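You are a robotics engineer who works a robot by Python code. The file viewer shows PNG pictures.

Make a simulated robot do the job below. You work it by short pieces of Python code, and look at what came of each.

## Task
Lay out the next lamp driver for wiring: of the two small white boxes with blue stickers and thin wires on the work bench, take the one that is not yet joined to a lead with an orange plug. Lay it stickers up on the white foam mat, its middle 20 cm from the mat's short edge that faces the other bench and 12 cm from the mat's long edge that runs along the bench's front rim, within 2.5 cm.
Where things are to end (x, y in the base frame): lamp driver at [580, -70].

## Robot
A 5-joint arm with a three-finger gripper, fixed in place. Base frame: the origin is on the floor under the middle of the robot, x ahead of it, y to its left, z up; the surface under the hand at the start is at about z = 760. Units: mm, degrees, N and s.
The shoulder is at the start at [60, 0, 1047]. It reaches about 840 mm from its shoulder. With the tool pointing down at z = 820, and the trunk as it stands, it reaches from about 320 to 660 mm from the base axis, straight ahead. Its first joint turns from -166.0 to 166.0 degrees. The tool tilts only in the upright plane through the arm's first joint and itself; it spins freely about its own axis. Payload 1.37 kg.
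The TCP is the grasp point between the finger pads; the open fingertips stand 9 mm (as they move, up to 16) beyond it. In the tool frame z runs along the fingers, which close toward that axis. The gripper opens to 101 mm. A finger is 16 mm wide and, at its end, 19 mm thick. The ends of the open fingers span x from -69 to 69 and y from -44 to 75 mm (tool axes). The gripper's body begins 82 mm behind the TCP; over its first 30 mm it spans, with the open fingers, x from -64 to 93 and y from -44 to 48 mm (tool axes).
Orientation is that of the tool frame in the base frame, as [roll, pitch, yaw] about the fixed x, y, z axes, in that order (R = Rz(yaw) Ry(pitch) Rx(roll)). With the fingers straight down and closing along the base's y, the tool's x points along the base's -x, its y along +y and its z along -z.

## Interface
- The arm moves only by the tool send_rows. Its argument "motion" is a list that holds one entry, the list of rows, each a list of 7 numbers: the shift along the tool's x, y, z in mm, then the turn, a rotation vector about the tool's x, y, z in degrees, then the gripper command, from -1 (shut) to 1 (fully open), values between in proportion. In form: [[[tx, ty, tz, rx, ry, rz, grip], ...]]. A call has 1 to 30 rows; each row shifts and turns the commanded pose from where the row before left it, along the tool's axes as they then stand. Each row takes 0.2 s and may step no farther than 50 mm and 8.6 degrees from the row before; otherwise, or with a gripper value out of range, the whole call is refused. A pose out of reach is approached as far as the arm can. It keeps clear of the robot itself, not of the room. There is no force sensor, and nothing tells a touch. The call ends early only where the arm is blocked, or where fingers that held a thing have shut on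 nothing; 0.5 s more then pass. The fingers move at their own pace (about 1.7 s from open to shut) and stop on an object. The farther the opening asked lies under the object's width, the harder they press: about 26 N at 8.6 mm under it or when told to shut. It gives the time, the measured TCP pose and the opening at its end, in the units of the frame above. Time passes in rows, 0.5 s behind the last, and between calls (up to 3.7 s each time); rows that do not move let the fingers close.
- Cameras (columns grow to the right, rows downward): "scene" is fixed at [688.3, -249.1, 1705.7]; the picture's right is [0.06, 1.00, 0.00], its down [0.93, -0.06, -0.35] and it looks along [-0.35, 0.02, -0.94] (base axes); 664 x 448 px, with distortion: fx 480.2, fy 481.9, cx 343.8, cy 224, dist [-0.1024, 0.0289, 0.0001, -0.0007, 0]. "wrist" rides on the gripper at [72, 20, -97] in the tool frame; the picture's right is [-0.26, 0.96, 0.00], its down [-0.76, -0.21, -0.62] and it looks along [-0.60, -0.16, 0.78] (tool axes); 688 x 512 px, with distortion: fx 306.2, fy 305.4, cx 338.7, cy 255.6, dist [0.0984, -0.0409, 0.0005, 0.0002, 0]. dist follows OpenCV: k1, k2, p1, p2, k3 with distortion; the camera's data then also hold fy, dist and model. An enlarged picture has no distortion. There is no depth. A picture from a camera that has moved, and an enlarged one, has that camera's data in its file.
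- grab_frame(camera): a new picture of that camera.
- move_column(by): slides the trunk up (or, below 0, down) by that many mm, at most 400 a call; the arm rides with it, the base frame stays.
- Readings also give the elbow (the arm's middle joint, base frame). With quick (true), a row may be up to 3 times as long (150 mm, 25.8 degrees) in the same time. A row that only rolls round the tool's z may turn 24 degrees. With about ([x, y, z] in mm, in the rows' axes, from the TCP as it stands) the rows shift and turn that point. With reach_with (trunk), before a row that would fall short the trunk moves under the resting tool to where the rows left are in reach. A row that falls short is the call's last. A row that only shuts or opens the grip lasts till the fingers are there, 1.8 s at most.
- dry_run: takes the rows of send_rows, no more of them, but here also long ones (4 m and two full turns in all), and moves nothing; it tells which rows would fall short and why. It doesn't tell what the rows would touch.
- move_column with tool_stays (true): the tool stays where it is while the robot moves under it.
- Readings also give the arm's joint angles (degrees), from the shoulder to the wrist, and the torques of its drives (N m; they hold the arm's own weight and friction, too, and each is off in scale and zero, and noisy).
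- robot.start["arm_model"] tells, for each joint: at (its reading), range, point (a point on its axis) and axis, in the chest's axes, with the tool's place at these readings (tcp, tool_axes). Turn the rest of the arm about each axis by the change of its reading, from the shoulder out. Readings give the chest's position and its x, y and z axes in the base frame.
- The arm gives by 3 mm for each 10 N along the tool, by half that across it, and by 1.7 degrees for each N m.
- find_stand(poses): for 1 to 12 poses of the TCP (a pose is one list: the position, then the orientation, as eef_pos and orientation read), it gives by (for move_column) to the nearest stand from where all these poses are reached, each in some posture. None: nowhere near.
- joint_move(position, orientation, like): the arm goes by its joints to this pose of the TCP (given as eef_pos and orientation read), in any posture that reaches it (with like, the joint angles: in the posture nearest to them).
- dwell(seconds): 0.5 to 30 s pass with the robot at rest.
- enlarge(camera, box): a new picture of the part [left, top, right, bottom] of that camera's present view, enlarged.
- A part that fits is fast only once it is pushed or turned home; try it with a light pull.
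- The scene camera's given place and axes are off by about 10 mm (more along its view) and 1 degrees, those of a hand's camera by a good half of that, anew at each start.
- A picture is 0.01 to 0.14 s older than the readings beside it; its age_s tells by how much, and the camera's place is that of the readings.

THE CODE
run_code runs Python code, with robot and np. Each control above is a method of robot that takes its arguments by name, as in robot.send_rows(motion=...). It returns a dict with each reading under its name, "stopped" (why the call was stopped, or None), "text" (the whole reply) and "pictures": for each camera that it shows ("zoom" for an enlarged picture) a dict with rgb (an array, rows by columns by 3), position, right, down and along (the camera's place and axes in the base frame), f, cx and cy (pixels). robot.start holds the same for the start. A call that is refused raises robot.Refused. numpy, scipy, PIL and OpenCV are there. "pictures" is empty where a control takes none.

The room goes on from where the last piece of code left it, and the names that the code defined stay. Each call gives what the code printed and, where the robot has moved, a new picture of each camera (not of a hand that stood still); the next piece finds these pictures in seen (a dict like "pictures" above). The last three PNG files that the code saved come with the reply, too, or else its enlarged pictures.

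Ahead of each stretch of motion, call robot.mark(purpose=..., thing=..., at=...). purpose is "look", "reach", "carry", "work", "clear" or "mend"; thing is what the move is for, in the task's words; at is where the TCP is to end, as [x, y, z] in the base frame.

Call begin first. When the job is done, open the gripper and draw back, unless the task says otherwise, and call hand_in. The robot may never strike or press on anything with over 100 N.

Request:
begin()

```text
The code runs in /workdir/runs/start0.
time: 0.0
eef_pos: [142.7, -333.7, 1059.9]
orientation: [180.0, 0.1, -179.9]
finger_gap: 98.2
joint angles: [75.8, 9.7, 0.0, 105.4, 0.0, 64.9, -75.8]
joint torques: [0.33, -13.29, -0.07, -5.79, 0.0, -0.07, 0.06]
elbow: [81.7, -88.3, 1372.4]
trunk travel left (down, up): [-446.0, 144.0]
chest position: [-1.2, -0.3, 1045.1]
chest axes: [[1.0, 0.0, 0.0009], [0.0, 1.0, 0.0001], [-0.0009, -0.0001, 1.0]]
at 0 s; pictures: scene, wrist
```

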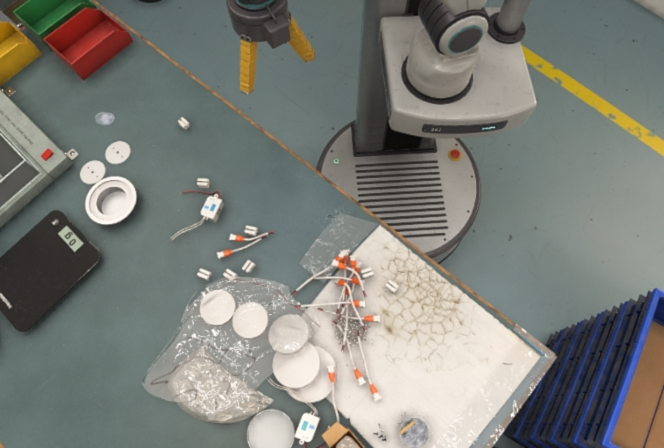

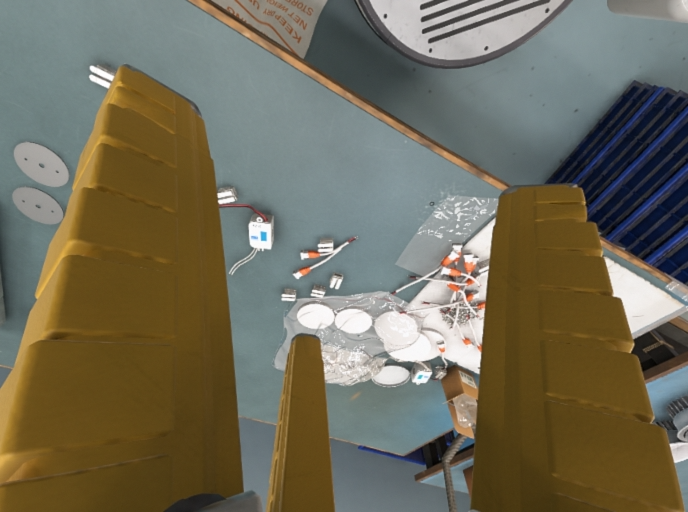

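```python
import json
from PIL import Image
print({k:v for k,v in robot.start.items() if k not in('pictures',)})
for c,p in robot.start['pictures'].items():
    print(c,{k:v for k,v in p.items() if k!='rgb'})
z1=robot.enlarge(camera='scene',box=[160,165,272,255])
z2=robot.enlarge(camera='scene',box=[260,348,400,448])
z3=robot.enlarge(camera='scene',box=[290,200,570,448])
print(z1['text'])
print({k:v for k,v in z1['pictures']['zoom'].items() if k!='rgb'})
```

```text
{'stopped': None, 'text': 'time: 0.0\neef_pos: [142.7, -333.7, 1059.9]\norientation: [180.0, 0.1, -179.9]\nfinger_gap: 98.2\njoint angles: [75.8, 9.7, 0.0, 105.4, 0.0, 64.9, -75.8]\njoint torques: [0.33, -13.29, -0.07, -5.79, 0.0, -0.07, 0.06]\nelbow: [81.7, -88.3, 1372.4]\ntrunk travel left (down, up): [-446.0, 144.0]\nchest position: [-1.2, -0.3, 1045.1]\nchest axes: [[1.0, 0.0, 0.0009], [0.0, 1.0, 0.0001], [-0.0009, -0.0001, 1.0]]', 'time': 0.0, 'eef_pos': [142.7, -333.7, 1059.9], 'orientation': [180.0, 0.1, -179.9], 'finger_gap': 98.2, 'joint angles': [75.8, 9.7, 0.0, 105.4, 0.0, 64.9, -75.8], 'joint torques': [0.33, -13.29, -0.07, -5.79, 0.0, -0.07, 0.06], 'elbow': [81.7, -88.3, 1372.4], 'trunk travel left (down, up)': [-446.0, 144.0], 'chest position': [-1.2, -0.3, 1045.1], 'chest axes': [[1.0, 0.0, 0.0009], [0.0, 1.0, 0.0001], [-0.0009, -0.0001, 1.0]], 'arm_model': {'at': [75.78, 9.7, 0.0, 105.38, 0.0, 64.92, -75.78], 'range': [[-164.0, 164.0], [-84.0, 118.0], [0.0, 0.0], [2.0, 147.0], [0.0, 0.0], [-115.0, 115.0], [-172.0, 172.0]], 'point': [[60.8, 0.1, -156.3], [61.0, 0.1, 0.0], [65.2, -16.5, 99.9], [83.7, -88.5, 327.0], [106.1, -176.9, 323.0], [145.9, -334.0, 247.1], [145.8, -334.1, 177.1]], 'axis': [[-0.0009, -0.0001, -1.0], [0.9694, 0.2457, -0.0009], [0.0, 0.0, 0.0], [0.9694, 0.2457, -0.0009], [0.0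, 0.0, 0.0], [0.9694, 0.2457, -0.0009], [-0.0009, -0.0001, -1.0]], 'slides': [False, False, False, False, False, False, False], 'tcp': [145.7, -334.1, 12.2], 'tool_axes': [[-1.0, 0.0, 0.0009], [0.0, 1.0, -0.0001], [-0.0009, -0.0001, -1.0]]}}
scene {'position': array([ 688.3, -249.1, 1705.7]), 'right': array([0.0605, 0.9982, 0.    ]), 'down': array([ 0.9336, -0.0566, -0.3537]), 'along': array([-0.353 ,  0.0214, -0.9354]), 'f': 480.2, 'cx': 343.8, 'cy': 224.0, 'fy': 481.9, 'dist': array([-1.024e-01,  2.890e-02,  1.000e-04, -7.000e-04,  0.000e+00]), 'model': 'radial', 'age_s': 0.04}
wrist {'position': array([  71.5, -315.4, 1155.6]), 'right': array([0.2662, 0.964 , 0.0011]), 'down': array([ 0.7558, -0.2094,  0.6204]), 'along': array([ 0.5982, -0.1643, -0.7843]), 'f': 306.2, 'cx': 338.7, 'cy': 255.6, 'fy': 305.4, 'dist': array([ 0.0984, -0.0409,  0.0005,  0.0002,  0.    ]), 'model': 'radial', 'age_s': 0.054}
4.91 times; it has an f, cx and cy of its own
{'position': array([ 688.3, -249.1, 1705.7]), 'right': array([0.0605, 0.9982, 0.    ]), 'down': array([ 0.9336, -0.0566, -0.3537]), 'along': array([-0.353 ,  0.0214, -0.9354]), 'f': 2355.6, 'cx': 966.1, 'cy': 293.1, 'age_s': 0.04}
at 0 s; pictures: 002_zoom.png, 003_zoom.png, 004_zoom.png
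```

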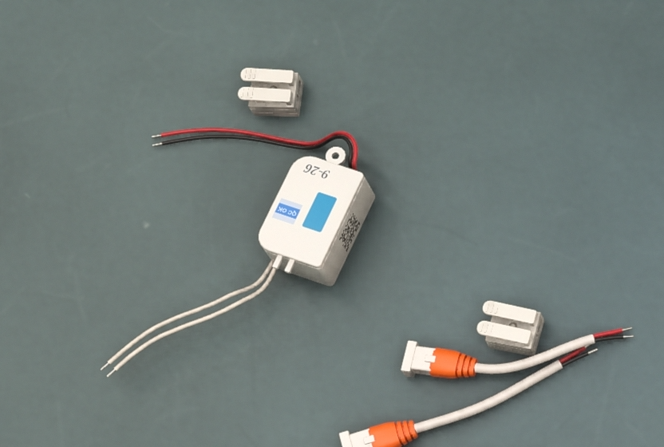

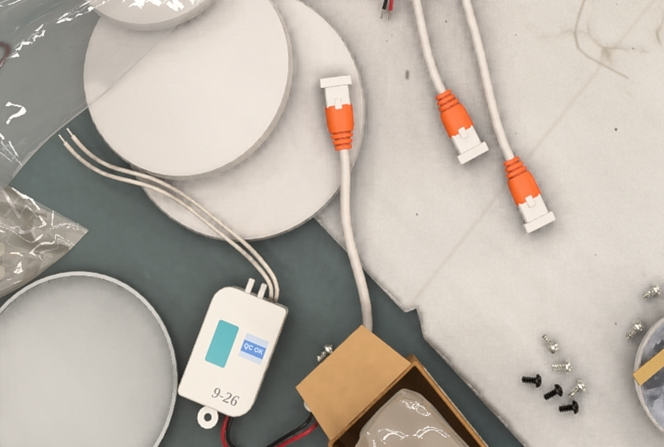

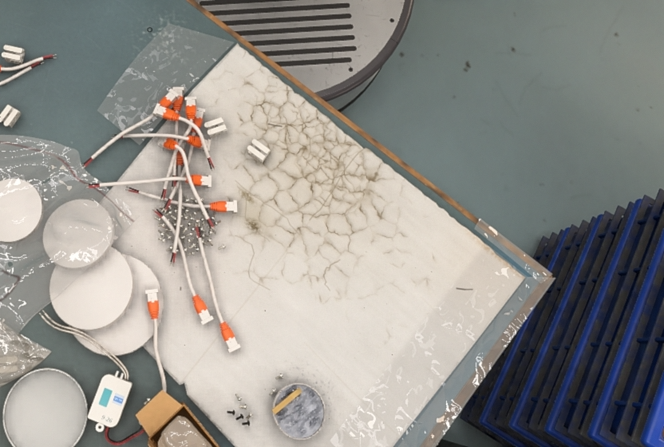

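```python
import cv2
from scipy.spatial.transform import Rotation as Rot
def ray(p,u,v):
    K=np.array([[p['f'],0,p['cx']],[0,p.get('fy',p['f']),p['cy']],[0,0,1.]])
    d=np.array(p['dist']) if 'dist' in p else np.zeros(5)
    x,y=cv2.undistortPoints(np.array([[[u,v]]],float),K,d)[0,0]
    r=x*np.array(p['right'])+y*np.array(p['down'])+np.array(p['along'])
    return np.array(p['position']),r/np.linalg.norm(r)
def hit(p,u,v,z):
    o,r=ray(p,u,v); return o+r*(z-o[2])/r[2]
def proj(p,X):
    d=np.array(X,float)-p['position']
    c=np.array([d@p['right'],d@p['down'],d@p['along']])
    K=np.array([[p['f'],0,p['cx']],[0,p.get('fy',p['f']),p['cy']],[0,0,1.]])
    dd=np.array(p['dist']) if 'dist' in p else np.zeros(5)
    return cv2.projectPoints(c[None],np.zeros(3),np.zeros(3),K,dd)[0][0,0]
def tri(*rs):
    A=np.zeros((3,3));b=np.zeros(3)
    for o,r in rs:
        M=np.eye(3)-np.outer(r,r);A+=M;b+=M@o
    X=np.linalg.solve(A,b)
    return X,[float(np.linalg.norm(np.cross(X-o,r))) for o,r in rs]
S=robot.start['pictures']['scene'];W=robot.start['pictures']['wrist']
Z1=z1['pictures']['zoom'];Z3=z3['pictures']['zoom']
np.set_printoptions(precision=1,suppress=True)
for n,uv in dict(a=(237,44),b=(525,277),c=(410,440),d=(165,127)).items(): print(n,hit(Z3,*uv,763))
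print('target px',proj(Z3,[580,-70,763]),proj(S,[580,-70,763]))
for z in (760,782):
  for n,uv in dict(a=(299,155),b=(363,173),c=(323,268),d=(256,245),e=(332,286),f=(375,196)).items(): print(z,n,hit(Z1,*uv,z))
w1=robot.enlarge(camera='wrist',box=[200,175,335,280])
W1=w1['pictures']['zoom']
z4=robot.enlarge(camera='scene',box=[175,180,249,230]); Z4=z4['pictures']['zoom']
w2=robot.enlarge(camera='wrist',box=[380,160,688,512]); W2=w2['pictures']['zoom']
```

```text
a [ 339.2 -152.1  763. ]
b [629.4 138.5 763. ]
c [781.9 -12.9 763. ]
d [ 437.1 -244.8  763. ]
target px [329.7 242.8] [432.4 338.8]
760 a [ 249.  -515.8  760. ]
760 b [ 259.4 -487.5  760. ]
760 c [ 303.1 -503.4  760. ]
760 d [ 290.6 -532.7  760. ]
760 e [ 311.7 -499.2  760. ]
760 f [ 270.6 -482.   760. ]
782 a [ 259.2 -509.6  782. ]
782 b [ 269.3 -482.   782. ]
782 c [ 312.1 -497.5  782. ]
782 d [ 299.9 -526.1  782. ]
782 e [ 320.4 -493.4  782. ]
782 f [ 280.4 -476.6  782. ]
at 0 s; pictures: 005_zoom.png, 006_zoom.png, 007_zoom.png
```

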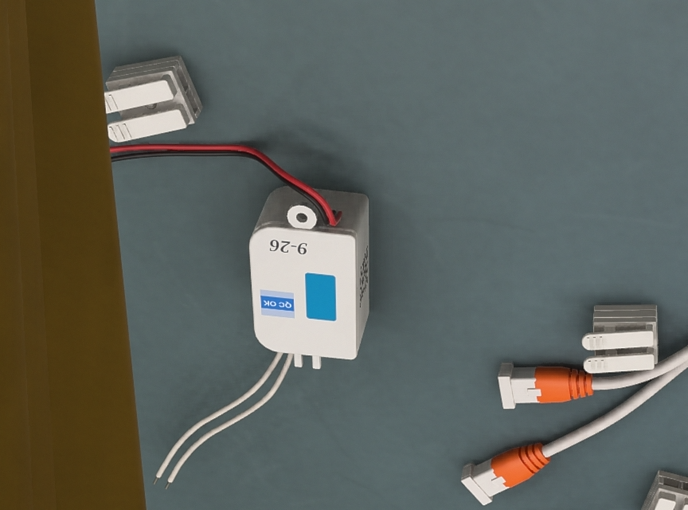

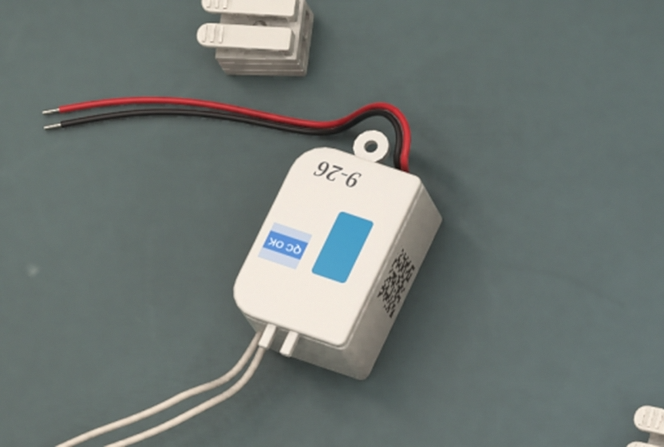

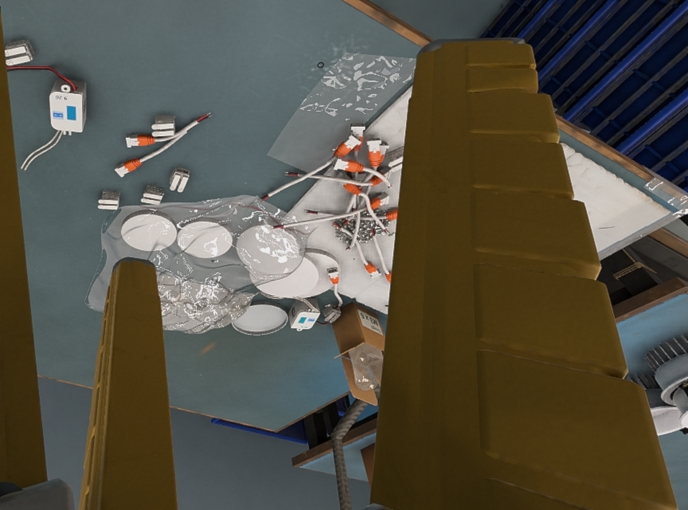

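```python
pairs=dict(ring=((371,146),(301.5,216.5)),blue=((342.5,247.5),(321,296.5)),qc=((285,246),(277.5,304)),tr=((421,178),(357,232)),br=((344,347),(358,359)),wtip=((43,112),None))
for n,(a,b) in pairs.items():
    if b is None: continue
    print(n,*tri(ray(Z4,*a),ray(W1,*b)),hit(Z4,*a,782),hit(W1,*b,782))
print('wire',*tri(ray(Z1,101,369),ray(W1,155,485)))
print('wire',*tri(ray(Z1,107,376),ray(W1,166,489)))
print('bottom',*tri(ray(Z4,442,219),ray(W1,369,195)))
for z in (782,):
    for n,uv in dict(tl=(249,226),tr=(358,230),br=(358,360),bl=(255,348)).items(): print(n,hit(W1,*uv,z))
print(hit(W1,369,195,760),hit(W1,155,485,760),hit(Z1,101,369,760),hit(Z4,43,112,760))
print('wago',hit(Z4,255,40,768),hit(W1,150,100,768))
print('wago2',hit(Z1,510,325,768),hit(W1,625,345,768))
print('plug',hit(Z1,405,360,765),hit(W1,502,385,765))
Image.fromarray(W['rgb']).resize((1376,1024),Image.LANCZOS).save('w.png')
Image.fromarray(S['rgb']).resize((1328,896),Image.LANCZOS).save('s.png')
z5=robot.enlarge(camera='scene',box=[195,0,355,108]);Z5=z5['pictures']['zoom']
Image.fromarray(Z5['rgb']).save('g.png')
```

```text
ring [ 262.9 -488.6  783.9] [4.8084677439310495, 4.808467743931096] [ 260.5 -494.   782. ] [ 264.  -484.3  782. ]
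blue [ 289.7 -494.   785.7] [4.7985361806396565, 4.79853618063942] [ 286.5 -499.9  782. ] [ 291.7 -490.6  782. ]
qc [ 288.6 -507.7  785.8] [4.683308829146266, 4.6833088291462435] [ 285.3 -513.6  782. ] [ 290.8 -504.5  782. ]
tr [ 272.2 -475.7  784.1] [5.449259349845767, 5.449259349845724] [ 269.6 -481.8  782. ] [ 273.2 -470.8  782. ]
br [ 314.9 -492.8  785.4] [4.814462593574556, 4.814462593574586] [ 312.  -498.6  782. ] [ 316.9 -489.2  782. ]
wire [ 351.7 -584.7  777.2] [4.561321667482672, 4.561321667482669]
wire [ 354.7 -582.2  776.7] [4.51398975984539, 4.513989759845429]
bottom [ 273.  -476.2  761.5] [5.307004683030071, 5.30700468303018]
tl [ 262.9 -500.6  782. ]
tr [ 272.7 -470.3  782. ]
br [ 317.3 -489.3  782. ]
bl [ 304.3 -518.5  782. ]
[ 273.7 -471.1  760. ] [ 364.3 -591.5  760. ] [ 343.6 -595.7  760. ] [ 236.2 -580.8  760. ]
wago [ 223.6 -527.2  768. ] [ 223.6 -516.2  768. ]
wago2 [ 337.2 -421.3  768. ] [ 343.9 -410.1  768. ]
plug [ 349.1 -466.   765. ] [ 350.9 -455.2  765. ]
at 0 s; pictures: w.png, s.png, g.png
```

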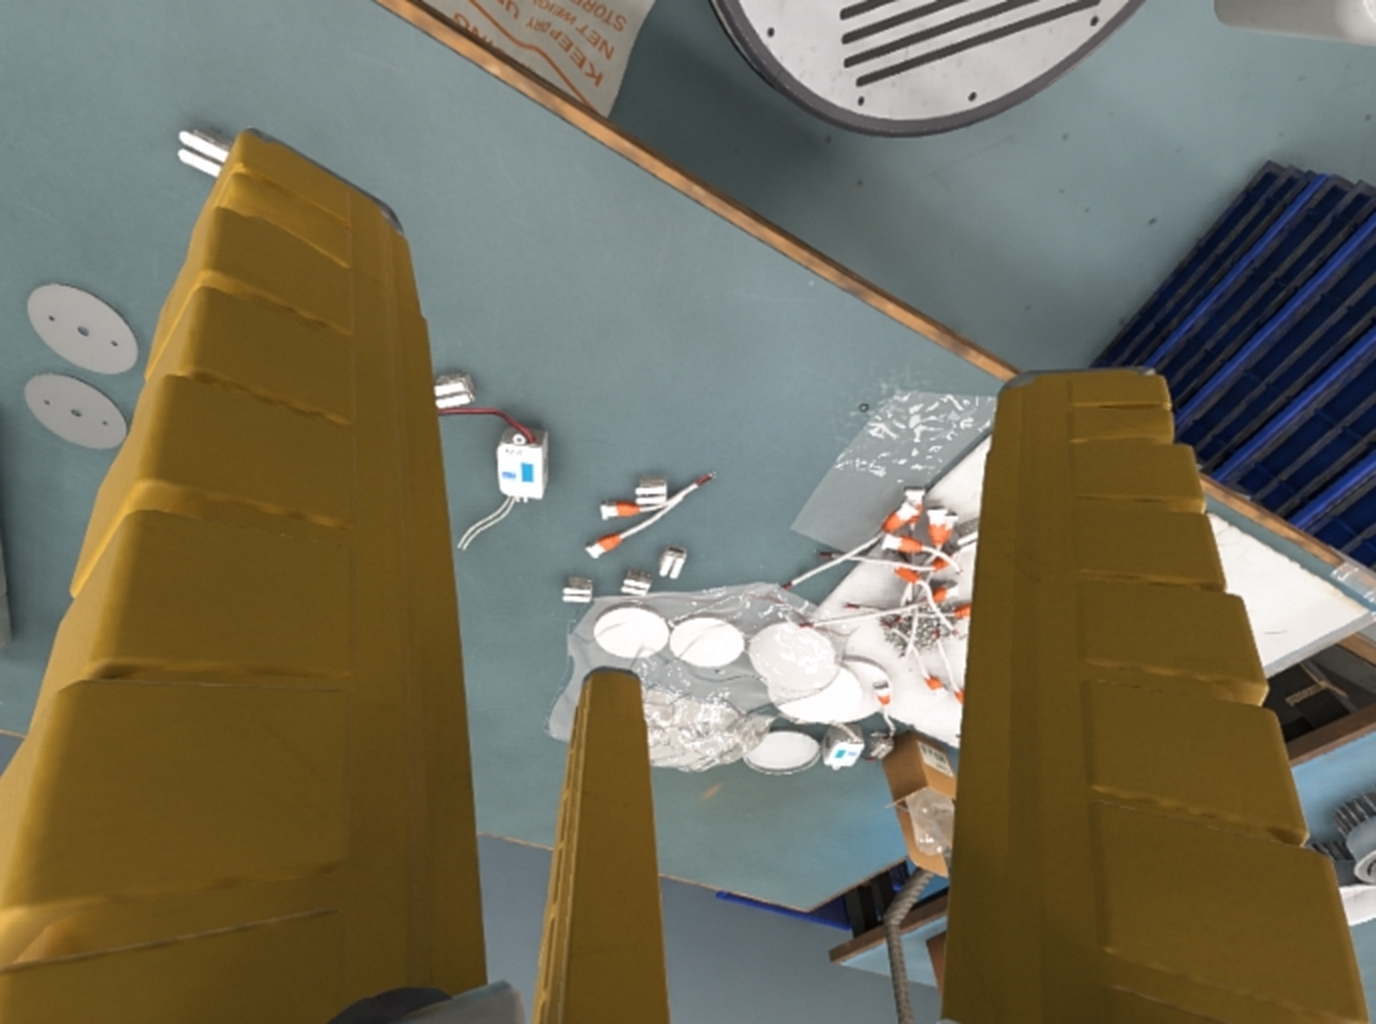

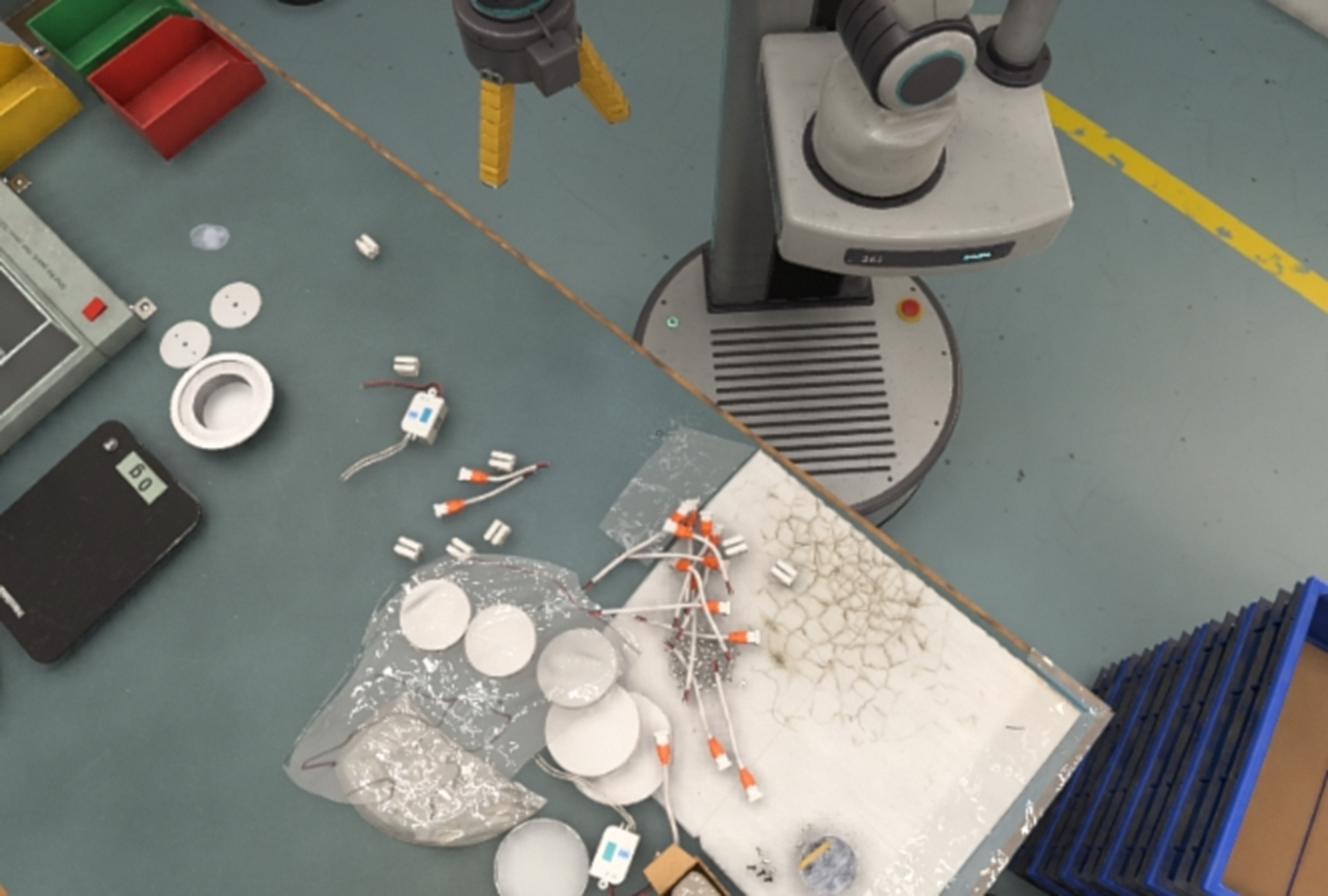

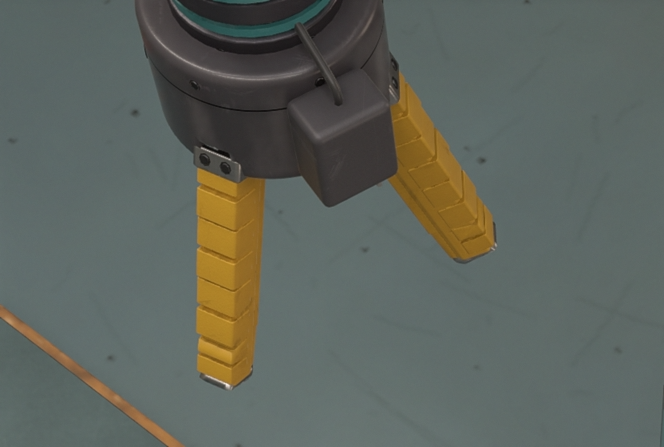

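```python
def Rtool(yaw): return Rot.from_euler('xyz',[180,0,180+yaw],degrees=True).as_matrix()
def Rof(st): return Rot.from_euler('xyz',st['orientation'],degrees=True).as_matrix()
def G(mm): return float(np.clip(mm/101*2-1,-1,1))
def rows_from(p0,R0,poses):
    rows=[];p=np.array(p0,float);R=R0
    for q,Rq,g in poses:
        t=R.T@(np.array(q)-p); rv=Rot.from_matrix(R.T@Rq).as_rotvec(degrees=True)
        rows.append([*map(float,t),*map(float,rv),float(g)]);p=np.array(q,float);R=Rq
    return rows
def ease(n): 
    s=np.arange(1,n+1)/n; return 0.5-0.5*np.cos(np.pi*s)
st=robot.start
p0=np.array(st['eef_pos']);p1=np.array([293,-490,850.])
c=np.array([280,-476,960.])
poses=[((1-s)**2*p0+2*s*(1-s)*c+s*s*p1,Rtool(38*s),G(98+(76-98)*s)) for s in ease(13)]
rows=rows_from(p0,Rof(st),poses)
print(np.array(rows))
print(robot.dry_run(motion=[rows+[[0,0,73,0,0,0,0]]])['text'])
print(robot.find_stand(poses=[[293,-490,777,180,0,-142],[293,-490,880,180,0,-142],[575,-65,780,180,0,-75],[575,-65,900,180,0,-75]])['text'])
for n,uv in dict(p1=(236,206),p2=(234,349),p3=(208,320),tin=(299,411),wago=(258,151)).items(): print(n,hit(Z3,*uv,768))
print(hit(W1,470,490,765))
```

```text
[[ -4.   -4.1   2.9  -0.    0.1  -0.5   0.9]
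 [-11.2 -11.9   8.6   0.    0.   -1.6   0.9]
 [-16.6 -18.5  13.8  -0.    0.   -2.6   0.9]
 [-19.1 -23.4  18.3   0.    0.   -3.4   0.8]
 [-18.7 -25.9  21.9  -0.    0.   -4.1   0.8]
 [-15.9 -25.8  24.3   0.    0.   -4.4   0.7]
 [-11.9 -23.3  25.3  -0.    0.   -4.6   0.7]
 [ -7.8 -18.9  24.8  -0.    0.   -4.4   0.6]
 [ -4.4 -13.6  22.9   0.    0.   -4.1   0.6]
 [ -2.1  -8.7  19.5   0.    0.   -3.4   0.6]
 [ -0.9  -4.8  14.9  -0.    0.   -2.6   0.5]
 [ -0.3  -2.2   9.4   0.    0.   -1.6   0.5]
 [ -0.1  -0.6   3.2   0.    0.   -0.6   0.5]]
every row is in reach
by: 0.0
p1 [ 534.1 -170.6  768. ]
p2 [ 683.8 -185.8  768. ]
p3 [ 653.2 -211.   768. ]
tin [ 747.7 -124.   768. ]
wago [ 473.1 -140.   768. ]
[ 392.4 -482.   765. ]
at 0 s; pictures: scene, wrist
```

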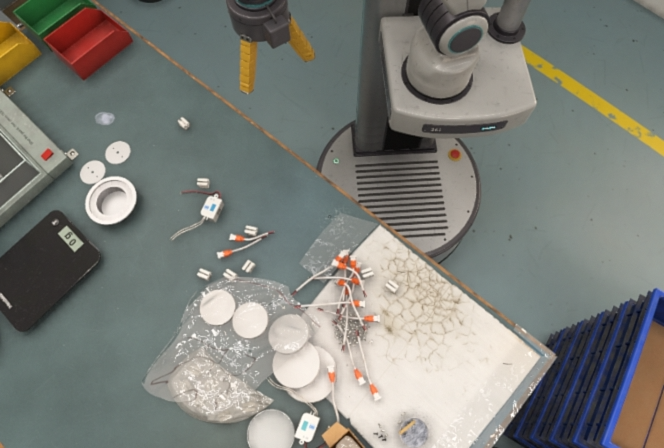

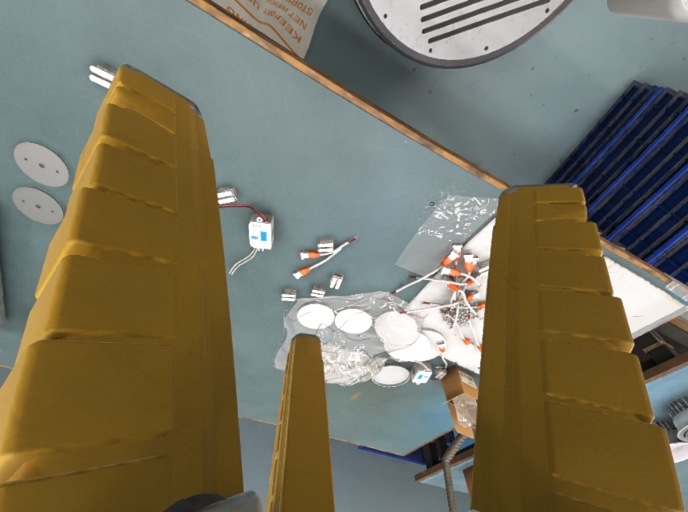

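```python
p1=np.array([293,-490,835.])
poses=[((1-s)**2*p0+2*s*(1-s)*c+s*s*p1,Rtool(38*s),G(98+(76-98)*s)) for s in ease(13)]
rows=rows_from(p0,Rof(st),poses)
robot.mark(purpose='reach',thing='lamp driver',at=[293,-490,779])
r1=robot.send_rows(motion=[rows]);print(r1['text'])
WA=robot.grab_frame(camera='wrist')['pictures']['wrist']
u,v=proj(WA,[290,-498,784]);print(u,v)
wa=robot.enlarge(camera='wrist',box=[int(u-100),int(v-75),int(u+100),int(v+75)]);WA1=wa['pictures']['zoom']
print({k:v for k,v in WA1.items() if k!='rgb'})
```

```text
time: 3.1
eef_pos: [293.6, -491.7, 834.6]
orientation: [179.8, 0.1, -142.3]
finger_gap: 74.7
joint angles: [64.5, 59.3, 0.0, 65.1, 0.0, 55.8, -102.1]
joint torques: [0.32, -27.34, 0.0, -5.29, 0.02, -0.11, 0.05]
elbow: [195.0, -280.1, 1188.0]
joints allow a turn about the tool's z of: [270.0, -70.0]
trunk travel left (down, up): [-446.0, 144.0]
chest position: [0.2, -0.3, 1046.5]
chest axes: [[1.0, 0.0, 0.0004], [0.0, 1.0, 0.0007], [-0.0004, -0.0007, 1.0]]
333.2983635123535 180.40920902235163
{'position': array([ 226.6, -521.5,  931.2]), 'right': array([-0.4,  0.9,  0. ]), 'down': array([0.7, 0.3, 0.6]), 'along': array([ 0.6,  0.2, -0.8]), 'f': 1058.4, 'cx': 363.1, 'cy': 511.7, 'age_s': 0.03}
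at 3 s; pictures: scene, wrist, 014_zoom.png
```

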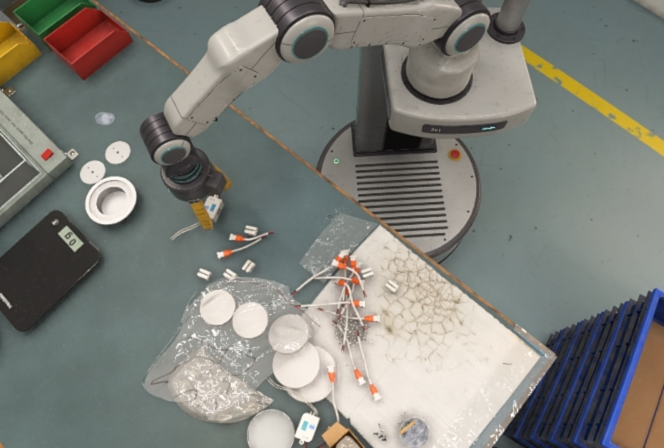

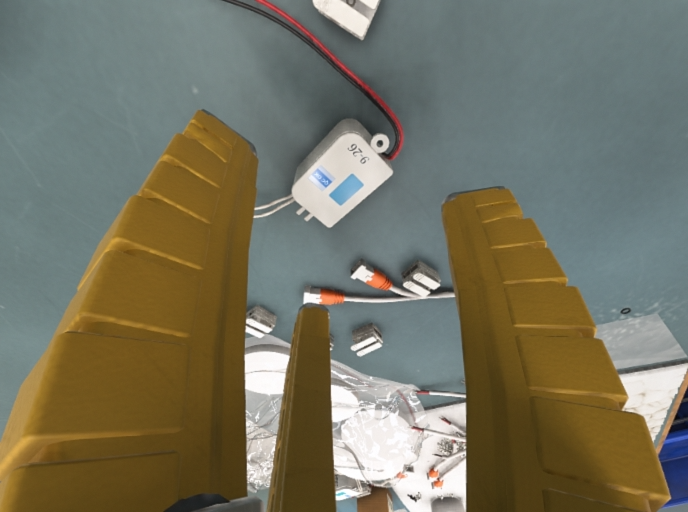

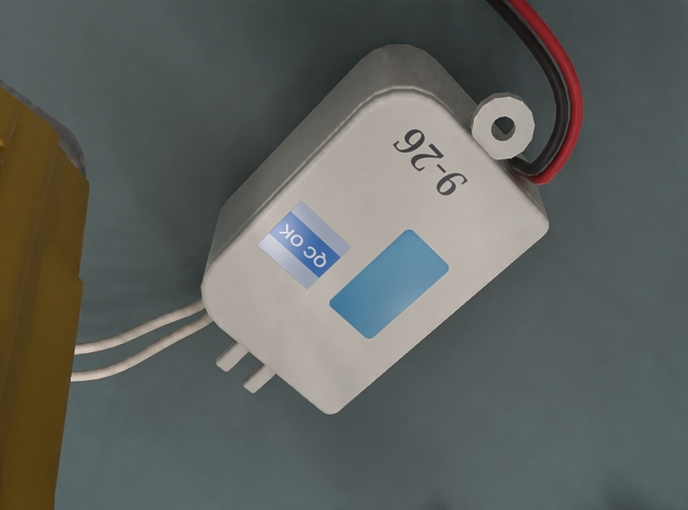

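```python
wb=robot.enlarge(camera='wrist',box=[165,90,285,180]);WB=wb['pictures']['zoom']
wc=robot.enlarge(camera='wrist',box=[420,160,540,250]);WC=wc['pictures']['zoom']
wd=robot.enlarge(camera='wrist',box=[280,240,450,366]);WD=wd['pictures']['zoom']
for n,(a,b) in dict(ring=((502.5,127),(301.5,216.5)),blue=((389,285),(321,296.5)),qc=((304.5,246),(277.5,304))).items():
    print(n,*tri(ray(WA1,*a),ray(W1,*b)),hit(WA1,*a,784))
```

```text
ring [ 264.6 -484.3  781.9] [0.5552504575456119, 0.5552504575455909] [ 264.6 -484.6  784. ]
blue [ 291.8 -489.9  783.4] [0.7757316005152056, 0.7757316005152705] [ 292.4 -489.8  784. ]
qc [ 290.9 -503.9  783.1] [0.704528605388465, 0.7045286053883717] [ 291.3 -503.9  784. ]
at 3 s; pictures: 016_zoom.png, 017_zoom.png, 018_zoom.png
```

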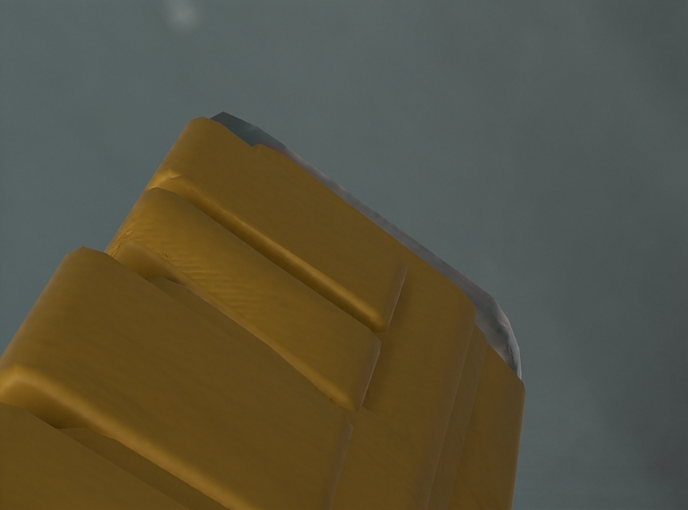

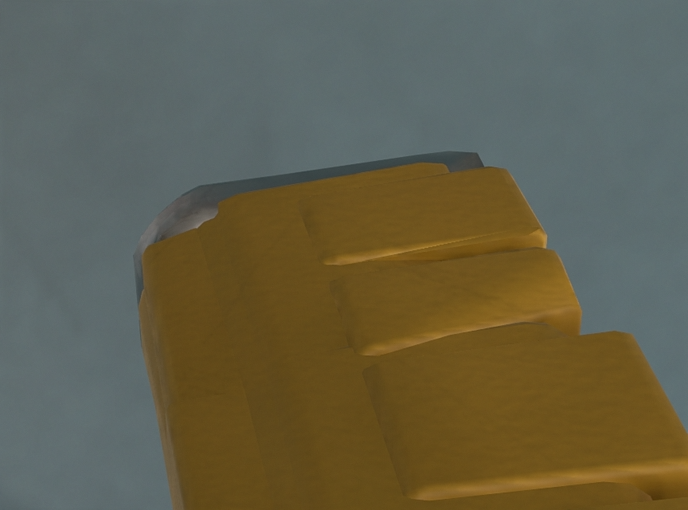

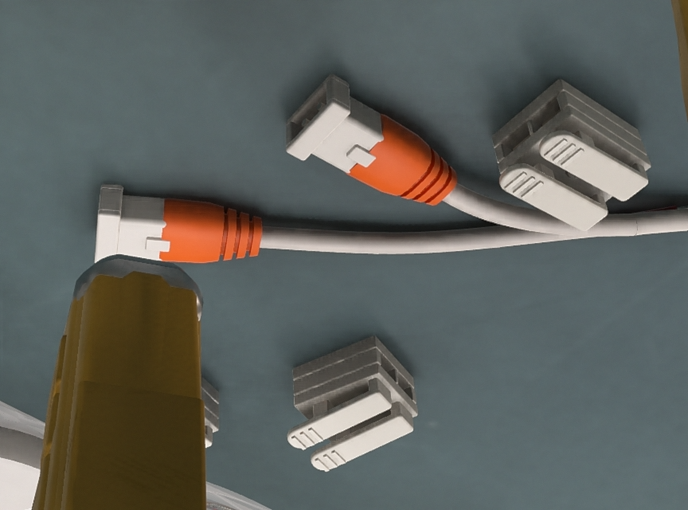

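```python
z6=robot.enlarge(camera='scene',box=[155,165,275,246]);Z6=z6['pictures']['zoom']
z7=robot.enlarge(camera='scene',box=[190,195,345,300]);Z7=z7['pictures']['zoom']
we=robot.enlarge(camera='wrist',box=[270,185,450,319]);WE=we['pictures']['zoom']
Image.fromarray(Z6['rgb']).save('a.png');Image.fromarray(Z7['rgb']).save('b.png')
Image.fromarray(WA['rgb']).resize((1376,1024),Image.LANCZOS).save('c.png')
```

```text
at 3 s; pictures: a.png, b.png, c.png
```

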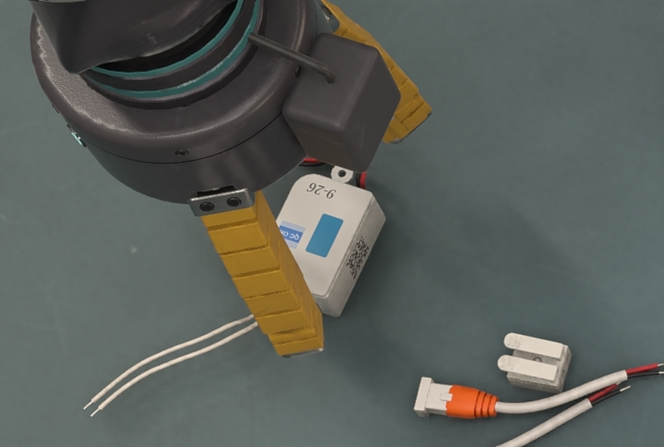

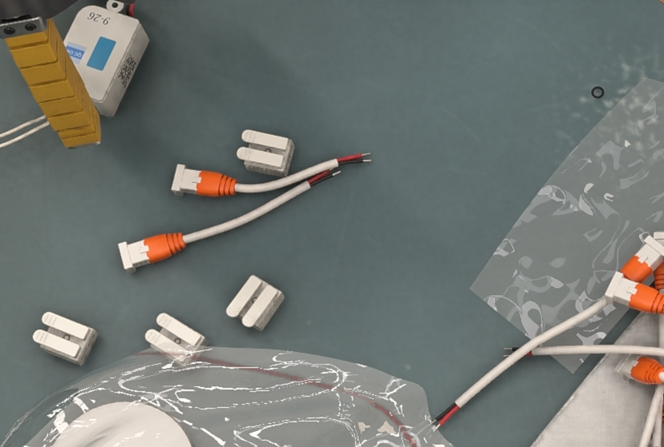

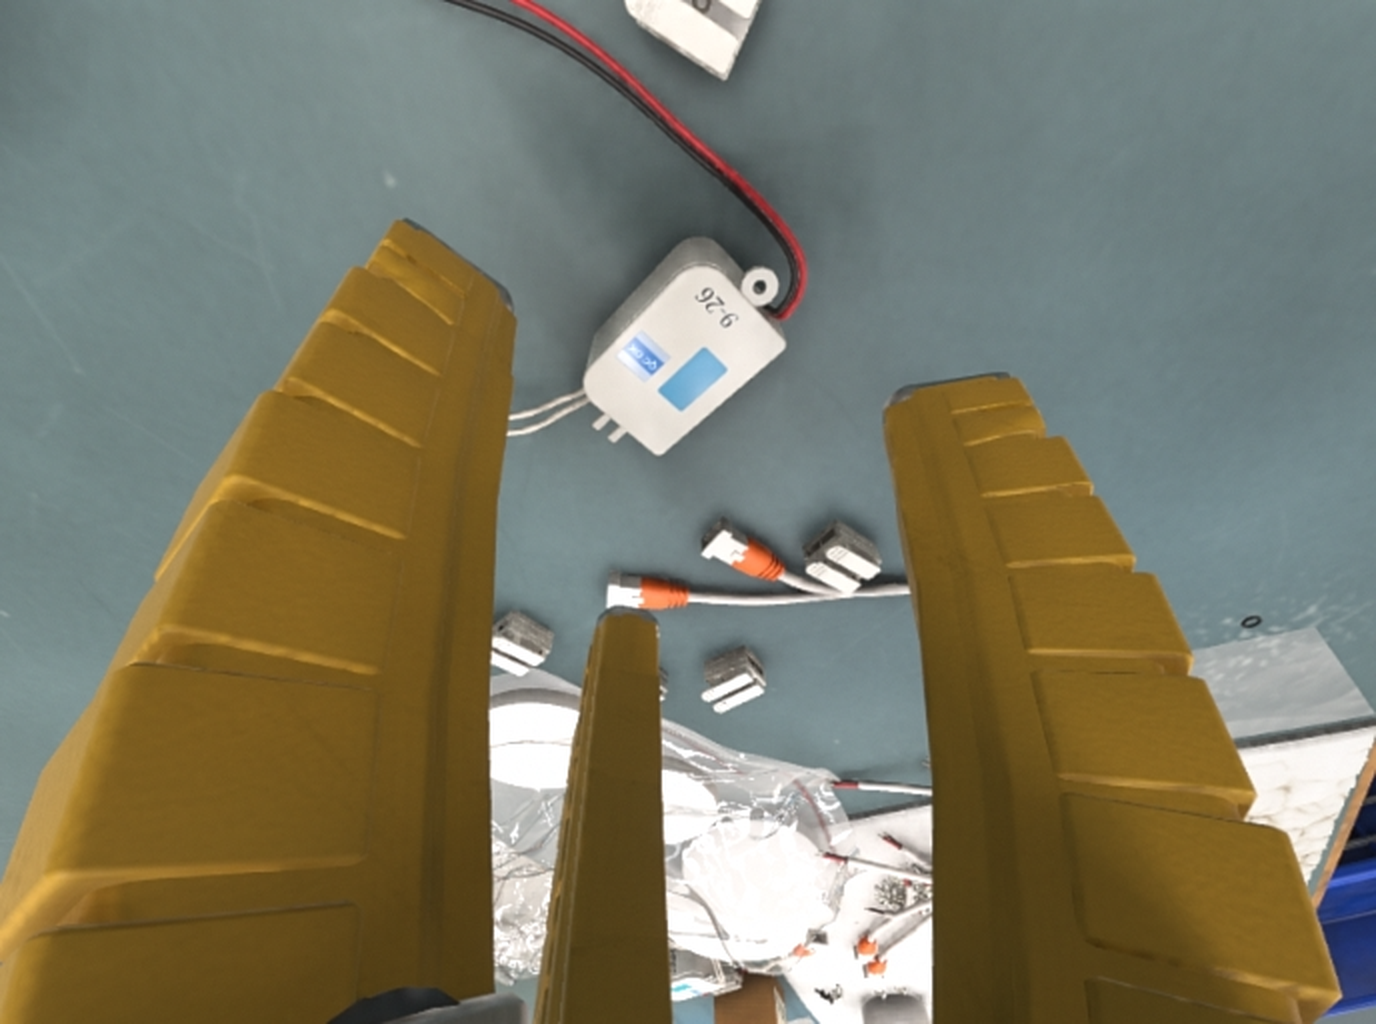

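```python
from scipy.optimize import least_squares
R1=Rof(r1);P1=np.array(r1['eef_pos']);R0=Rof(robot.start);P0=np.array(robot.start['eef_pos'])
def toolhit(p,u,v,zt,R=R1,P=P1):
    o,r=ray(p,u,v);o=R.T@(o-P);r=R.T@r
    return o+r*(zt-o[2])/r[2]
for zt in (10,12,14):
  for n,p,uv,a in [('Lout',WB,(221,112),330),('Lin',WB,(490,297),330),('Rout',WC,(476,152),90),('Rin',WC,(200,186),90),('Fc',WD,(135,256),210),('Fl',WD,(77,277),210),('Fr',WD,(201,295),210)]:
    X=toolhit(p,*uv,zt);a=np.radians(a)
    print(zt,n,X,'rad %.1f lat %.1f'%(X[0]*np.cos(a)+X[1]*np.sin(a),-X[0]*np.sin(a)+X[1]*np.cos(a)))
def corr(p,d,R=None):
    q=dict(p)
    Rb=np.eye(3) if R is None else R
    dR=Rb@Rot.from_rotvec(d[3:],degrees=True).as_matrix()@Rb.T
    q['position']=np.array(p['position'])+Rb@d[:3]
    for k in('right','down','along'): q[k]=dR@np.array(p[k])
    return q
obs={ 'ring':[(Z4,None,(371,146),1.5),(W1,R0,(301.5,216.5),1.5),(WA1,R1,(502.5,127),2)],
'blue':[(Z4,None,(342.5,247.5),1.5),(W1,R0,(321,296.5),1.5),(WA1,R1,(389,285),2)],
'qc':[(Z4,None,(285,246),1.5),(W1,R0,(277.5,304),1.5),(WA1,R1,(304.5,246),2)],
'oring':[(Z7,None,(597.5,92),1.5),(W2,R0,(320.5,65),1),(WA,R1,(625.3,310.5),.7)],
'spot':[(Z4,None,(33,270),2),(WB,R1,(182,13),4)],
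'plug1':[(Z7,None,(198,182),2),(W1,R0,(536,386),2),(WD,R1,(365,157),3)],
'plug2':[(Z7,None,(145,250),2),(W1,R0,(497,473),3),(WD,R1,(160,246),3)],
}
names=list(obs)
X0=np.array([tri(*[ray(p,*uv) for p,R,uv,s in obs[n]])[0] for n in names])
def fpt(a,rad,lat,z):
    a=np.radians(a);return P1+R1@np.array([rad*np.cos(a)-lat*np.sin(a),rad*np.sin(a)+lat*np.cos(a),z])
def res(x,usef=True):
    ds,dw,f=x[:6],x[6:12],x[12:18];X=x[18:].reshape(-1,3)
    r=[*(ds/np.array([6,6,10,.6,.6,.6])),*(dw/np.array([3.5,3.5,3.5,.35,.35,.35]))]
    r+=list((f-np.array([58,7,10,43,7,13]))/np.array([2,1,2,2,1,1.5]))
    for n,Xi in zip(names,X):
        for p,R,uv,s in obs[n]:
            r+=list((proj(corr(p,ds if R is None else dw,R),Xi)-uv)/s)
    r.append((X[3,2]-X[4,2]-0.8)/1)
    if usef:
        for p,uv,Xf in [(WB,(221,112),fpt(330,f[0],f[1],f[2])),(WB,(490,297),fpt(330,f[3],f[4],f[5])),(WC,(476,152),fpt(90,f[0],-f[1],f[2])),(WC,(200,186),fpt(90,f[3],-f[4],f[5])),(WD,(79,274),fpt(210,f[3],f[4],f[5])),(WD,(197,284),fpt(210,f[3],-f[4],f[5]))]:
            r+=list((proj(corr(p,dw,R1),Xf)-uv)/7)
        for uv,Xf in [((281,357),fpt(210,f[0],f[1],f[2])),((323,349),fpt(210,f[0],-f[1],f[2])),((431,112),fpt(90,f[0],f[1],f[2]))]:
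            r+=list((proj(corr(Z6,ds),Xf)-uv)/3)
    return np.array(r)
for usef in (False,True):
    sol=least_squares(res,np.r_[np.zeros(12),58,7,10,43,7,13,X0.ravel()],args=(usef,))
    x=sol.x;ds,dw=x[:6],x[6:12]
    print(sol.cost,np.round(ds,2).tolist(),np.round(dw,2).tolist(),x[12:18]);print(dict(zip(names,x[18:].reshape(-1,3))))
    print(np.sqrt(np.diag(np.linalg.inv(sol.jac.T@sol.jac)))[18:33])
print(sol.fun)
```

```text
10 Lout [ 58.  -30.3  10. ] rad 65.4 lat 2.7
10 Lin [ 44.5 -20.2  10. ] rad 48.6 lat 4.7
10 Rout [ 5.  62.4 10. ] rad 62.4 lat -5.0
10 Rin [ 7.3 44.7 10. ] rad 44.7 lat -7.3
10 Fc [-36.2 -25.4  10. ] rad 44.1 lat 3.9
10 Fl [-37.9 -33.7  10. ] rad 49.7 lat 10.2
10 Fr [-45.3 -19.6  10. ] rad 49.0 lat -5.7
12 Lout [ 57.7 -31.2  12. ] rad 65.6 lat 1.8
12 Lin [ 44.  -20.9  12. ] rad 48.5 lat 3.9
12 Rout [ 3.8 63.2 12. ] rad 63.2 lat -3.8
12 Rin [ 6.1 45.2 12. ] rad 45.2 lat -6.1
12 Fc [-38.2 -26.2  12. ] rad 46.2 lat 3.6
12 Fl [-40.  -34.6  12. ] rad 51.9 lat 10.0
12 Fr [-47.5 -20.3  12. ] rad 51.3 lat -6.2
14 Lout [ 57.5 -32.1  14. ] rad 65.8 lat 0.9
14 Lin [ 43.5 -21.6  14. ] rad 48.5 lat 3.0
14 Rout [ 2.5 64.1 14. ] rad 64.1 lat -2.5
14 Rin [ 4.9 45.7 14. ] rad 45.7 lat -4.9
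14 Fc [-40.2 -27.   14. ] rad 48.4 lat 3.3
14 Fl [-42.  -35.6  14. ] rad 54.2 lat 9.8
14 Fr [-49.7 -21.   14. ] rad 53.5 lat -6.7
6.762155607751804 [1.17, 1.74, 2.98, 0.41, -0.22, -0.17] [-4.0, 0.05, 0.4, 0.11, -0.39, 0.06] [58.  7. 10. 43.  7. 13.]
{'ring': array([ 267.5, -482.8,  788.4]), 'blue': array([ 293.9, -488.2,  789.9]), 'qc': array([ 292.8, -501.8,  790.1]), 'oring': array([ 319.8, -246.7,  767. ]), 'spot': array([ 285.2, -568.4,  766.3]), 'plug1': array([ 357. , -443.2,  773.6]), 'plug2': array([ 390.4, -468.4,  774.2])}
[2.  2.2 3.7 1.9 2.2 3.7 1.9 2.2 3.7 1.6 2.1 3.7 2.2 2.4 3.8]
13.332519062900081 [-0.52, 2.2, -0.58, 0.37, -0.27, -0.36] [-1.9, 2.93, 6.38, 0.28, -0.29, 0.29] [61.4  7.1  8.8 45.7  7.1 12.5]
{'ring': array([ 264.5, -482.3,  781.7]), 'blue': array([ 291. , -487.8,  783.2]), 'qc': array([ 289.8, -501.4,  783.4]), 'oring': array([ 317.8, -245.9,  759.8]), 'spot': array([ 282. , -568.5,  759.3]), 'plug1': array([ 354.5, -442.9,  766.7]), 'plug2': array([ 387.9, -468.3,  767.5])}
[0.5 0.3 1.4 0.4 0.3 1.4 0.4 0.3 1.4 0.8 1.2 1.5 0.6 0.6 1.6]
[-0.1  0.4 -0.1  0.6 -0.5 -0.6 -0.5  0.8  1.8  0.8 -0.8  0.8  1.7  0.1
 -0.6  1.3  0.1 -0.3 -0.1  0.2 -0.3 -0.3  0.2  0.2  0.1 -0.  -0.3 -0.5
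 -0.1  0.4 -0.1 -0.1 -0.2 -0.7 -0.1  0.5  0.2  0.4 -0.8 -0.1  0.3  0.2
  0.1  0.2  0.  -0.1  0.3 -0.4  0.4  1.5  0.1 -1.1 -0.3 -0.2  0.6  1.9
  0.3 -1.  -0.3  0.3 -0.1 -0.1 -0.  -0.  -0.2 -0.4 -0.1  0.7 -0.5  0.2
  0.8  0.4 -0.3 -0.4 -0.1 -0.2 -0.2]
at 3 s; pictures: none, as the robot has not moved
```

```python
def projN(p,X):
    d=X-p['position'];c=np.stack([d@p['right'],d@p['down'],d@p['along']],-1)
    K=np.array([[p['f'],0,p['cx']],[0,p.get('fy',p['f']),p['cy']],[0,0,1.]])
    dd=np.array(p['dist']) if 'dist' in p else np.zeros(5)
    x=c[:,0]/c[:,2];y=c[:,1]/c[:,2];r2=x*x+y*y;k=1+dd[0]*r2+dd[1]*r2*r2
    xd=x*k+2*dd[2]*x*y+dd[3]*(r2+2*x*x);yd=y*k+dd[2]*(r2+2*y*y)+2*dd[3]*x*y
    return np.stack([K[0,0]*xd+K[0,2],K[1,1]*yd+K[1,2]],-1)
def ortho(p,c,z,half,s,ang=0):
    n=int(2*half*s);j,i=np.meshgrid(np.arange(n),np.arange(n))
    a=(j/s-half).ravel();b=(half-i/s).ravel();t=np.radians(ang)
    X=np.stack([c[0]+a*np.cos(t)-b*np.sin(t),c[1]+a*np.sin(t)+b*np.cos(t),np.full(n*n,z)],-1)
    m=projN(p,X).reshape(n,n,2).astype(np.float32)
    return cv2.remap(p['rgb'],m[...,0],m[...,1],cv2.INTER_LINEAR)
Q=corr(WA1,dw,R1)
for n,uv in dict(a=(540,238),b=(341,410),c=(360,108),d=(210,270)).items(): print(n,hit(Q,*uv,782.5))
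a,b=hit(Q,540,238,782.5),hit(Q,341,410,782.5);ang=np.degrees(np.arctan2(*(b-a)[[1,0]]));print(ang)
cen=np.array([288,-492.])
im=ortho(Q,cen,782.5,50,8,ang).copy()
for k in range(-40,41,10):
    cv2.line(im,(400+8*k,0),(400+8*k,800),(255,255,0) if k==0 else (90,90,0),1);cv2.line(im,(0,400+8*k),(800,400+8*k),(255,255,0) if k==0 else (90,90,0),1)
Image.fromarray(im).save('o.png')
Q3=corr(Z3,ds)
A,B,C=[hit(Q3,*uv,763) for uv in((237,44),(525,277),(410,440))]
print(A,B,C);e1=(A-B)/np.linalg.norm(A-B);e2=(C-B)/np.linalg.norm(C-B);print(e1*100,e2*100,B+200*e1+120*e2)
```

```text
a [ 276.4 -470.5  782.5]
b [ 314.3 -486.3  782.5]
c [ 269.1 -501.1  782.5]
d [ 298.7 -512.8  782.5]
-22.662208036941504
[ 344.4 -141.9  763. ] [635.7 147.8 763. ] [787.5  -4.9 763. ]
[-70.9 -70.5   0. ] [ 70.5 -70.9   0. ] [578.5 -78.3 763. ]
at 3 s; pictures: o.png
```

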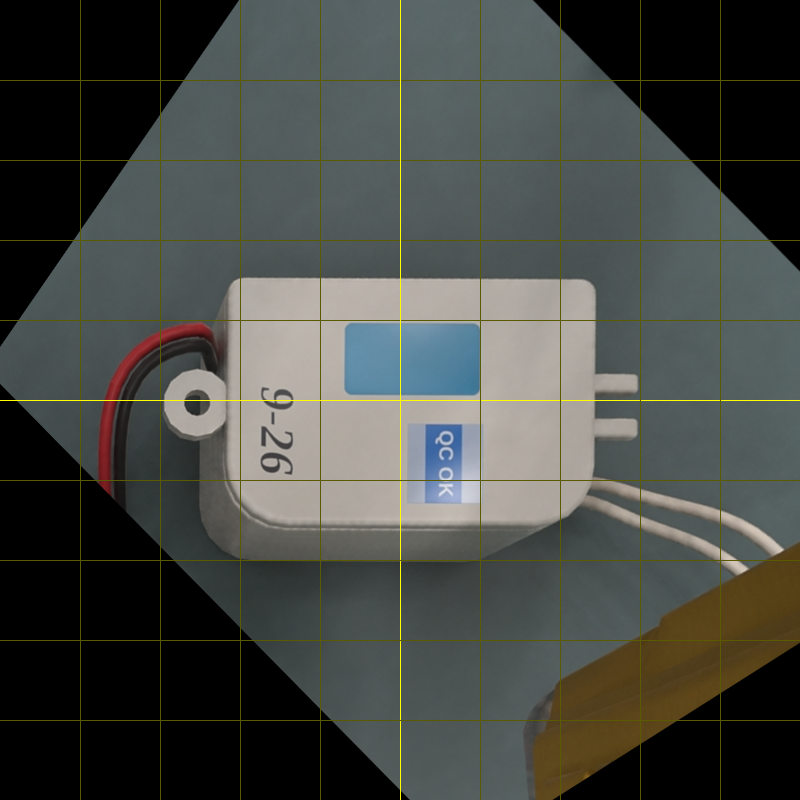

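```python
pg=np.array([292.3,-485.8,779.])
poses=[]
for s in ease(6):
    sl=min(1,s*1.5)
    q=P1+(pg-P1)*np.array([sl,sl,s])
    poses.append((q,Rot.from_euler('z',-0.5*sl,degrees=True).as_matrix()@R1,G(76-10*s)))
robot.mark(purpose='reach',thing='lamp driver',at=pg.tolist())
r2=robot.send_rows(motion=[rows_from(P1,R1,poses)]);print(r2['text'])
R2=Rof(r2);P2=np.array(r2['eef_pos'])
Wg=robot.grab_frame(camera='wrist')['pictures']['wrist']
im=ortho(corr(Wg,dw,R2),P2,782.5,50,8,ang).copy()
for k in range(-40,41,10):
    cv2.line(im,(400+8*k,0),(400+8*k,800),(255,255,0) if k==0 else (90,90,0),1);cv2.line(im,(0,400+8*k),(800,400+8*k),(255,255,0) if k==0 else (90,90,0),1)
Image.fromarray(im).save('o.png')
Image.fromarray(robot.enlarge(camera='scene',box=[155,165,275,246])['pictures']['zoom']['rgb']).save('a.png')
```

```text
time: 5.3
eef_pos: [293.6, -486.0, 777.7]
orientation: [179.9, 0.1, -142.3]
finger_gap: 65.0
joint angles: [64.3, 64.3, 0.0, 67.5, 0.0, 48.3, -101.9]
joint torques: [-0.01, -27.53, 0.13, -4.87, 0.0, 0.04, 0.07]
elbow: [199.2, -288.9, 1161.7]
joints allow a turn about the tool's z of: [270.0, -70.0]
trunk travel left (down, up): [-446.0, 144.0]
chest position: [0.2, -0.3, 1046.5]
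chest axes: [[1.0, 0.0, 0.0004], [0.0, 1.0, 0.0007], [-0.0004, -0.0007, 1.0]]
at 5 s; pictures: scene, wrist, o.png, a.png
```

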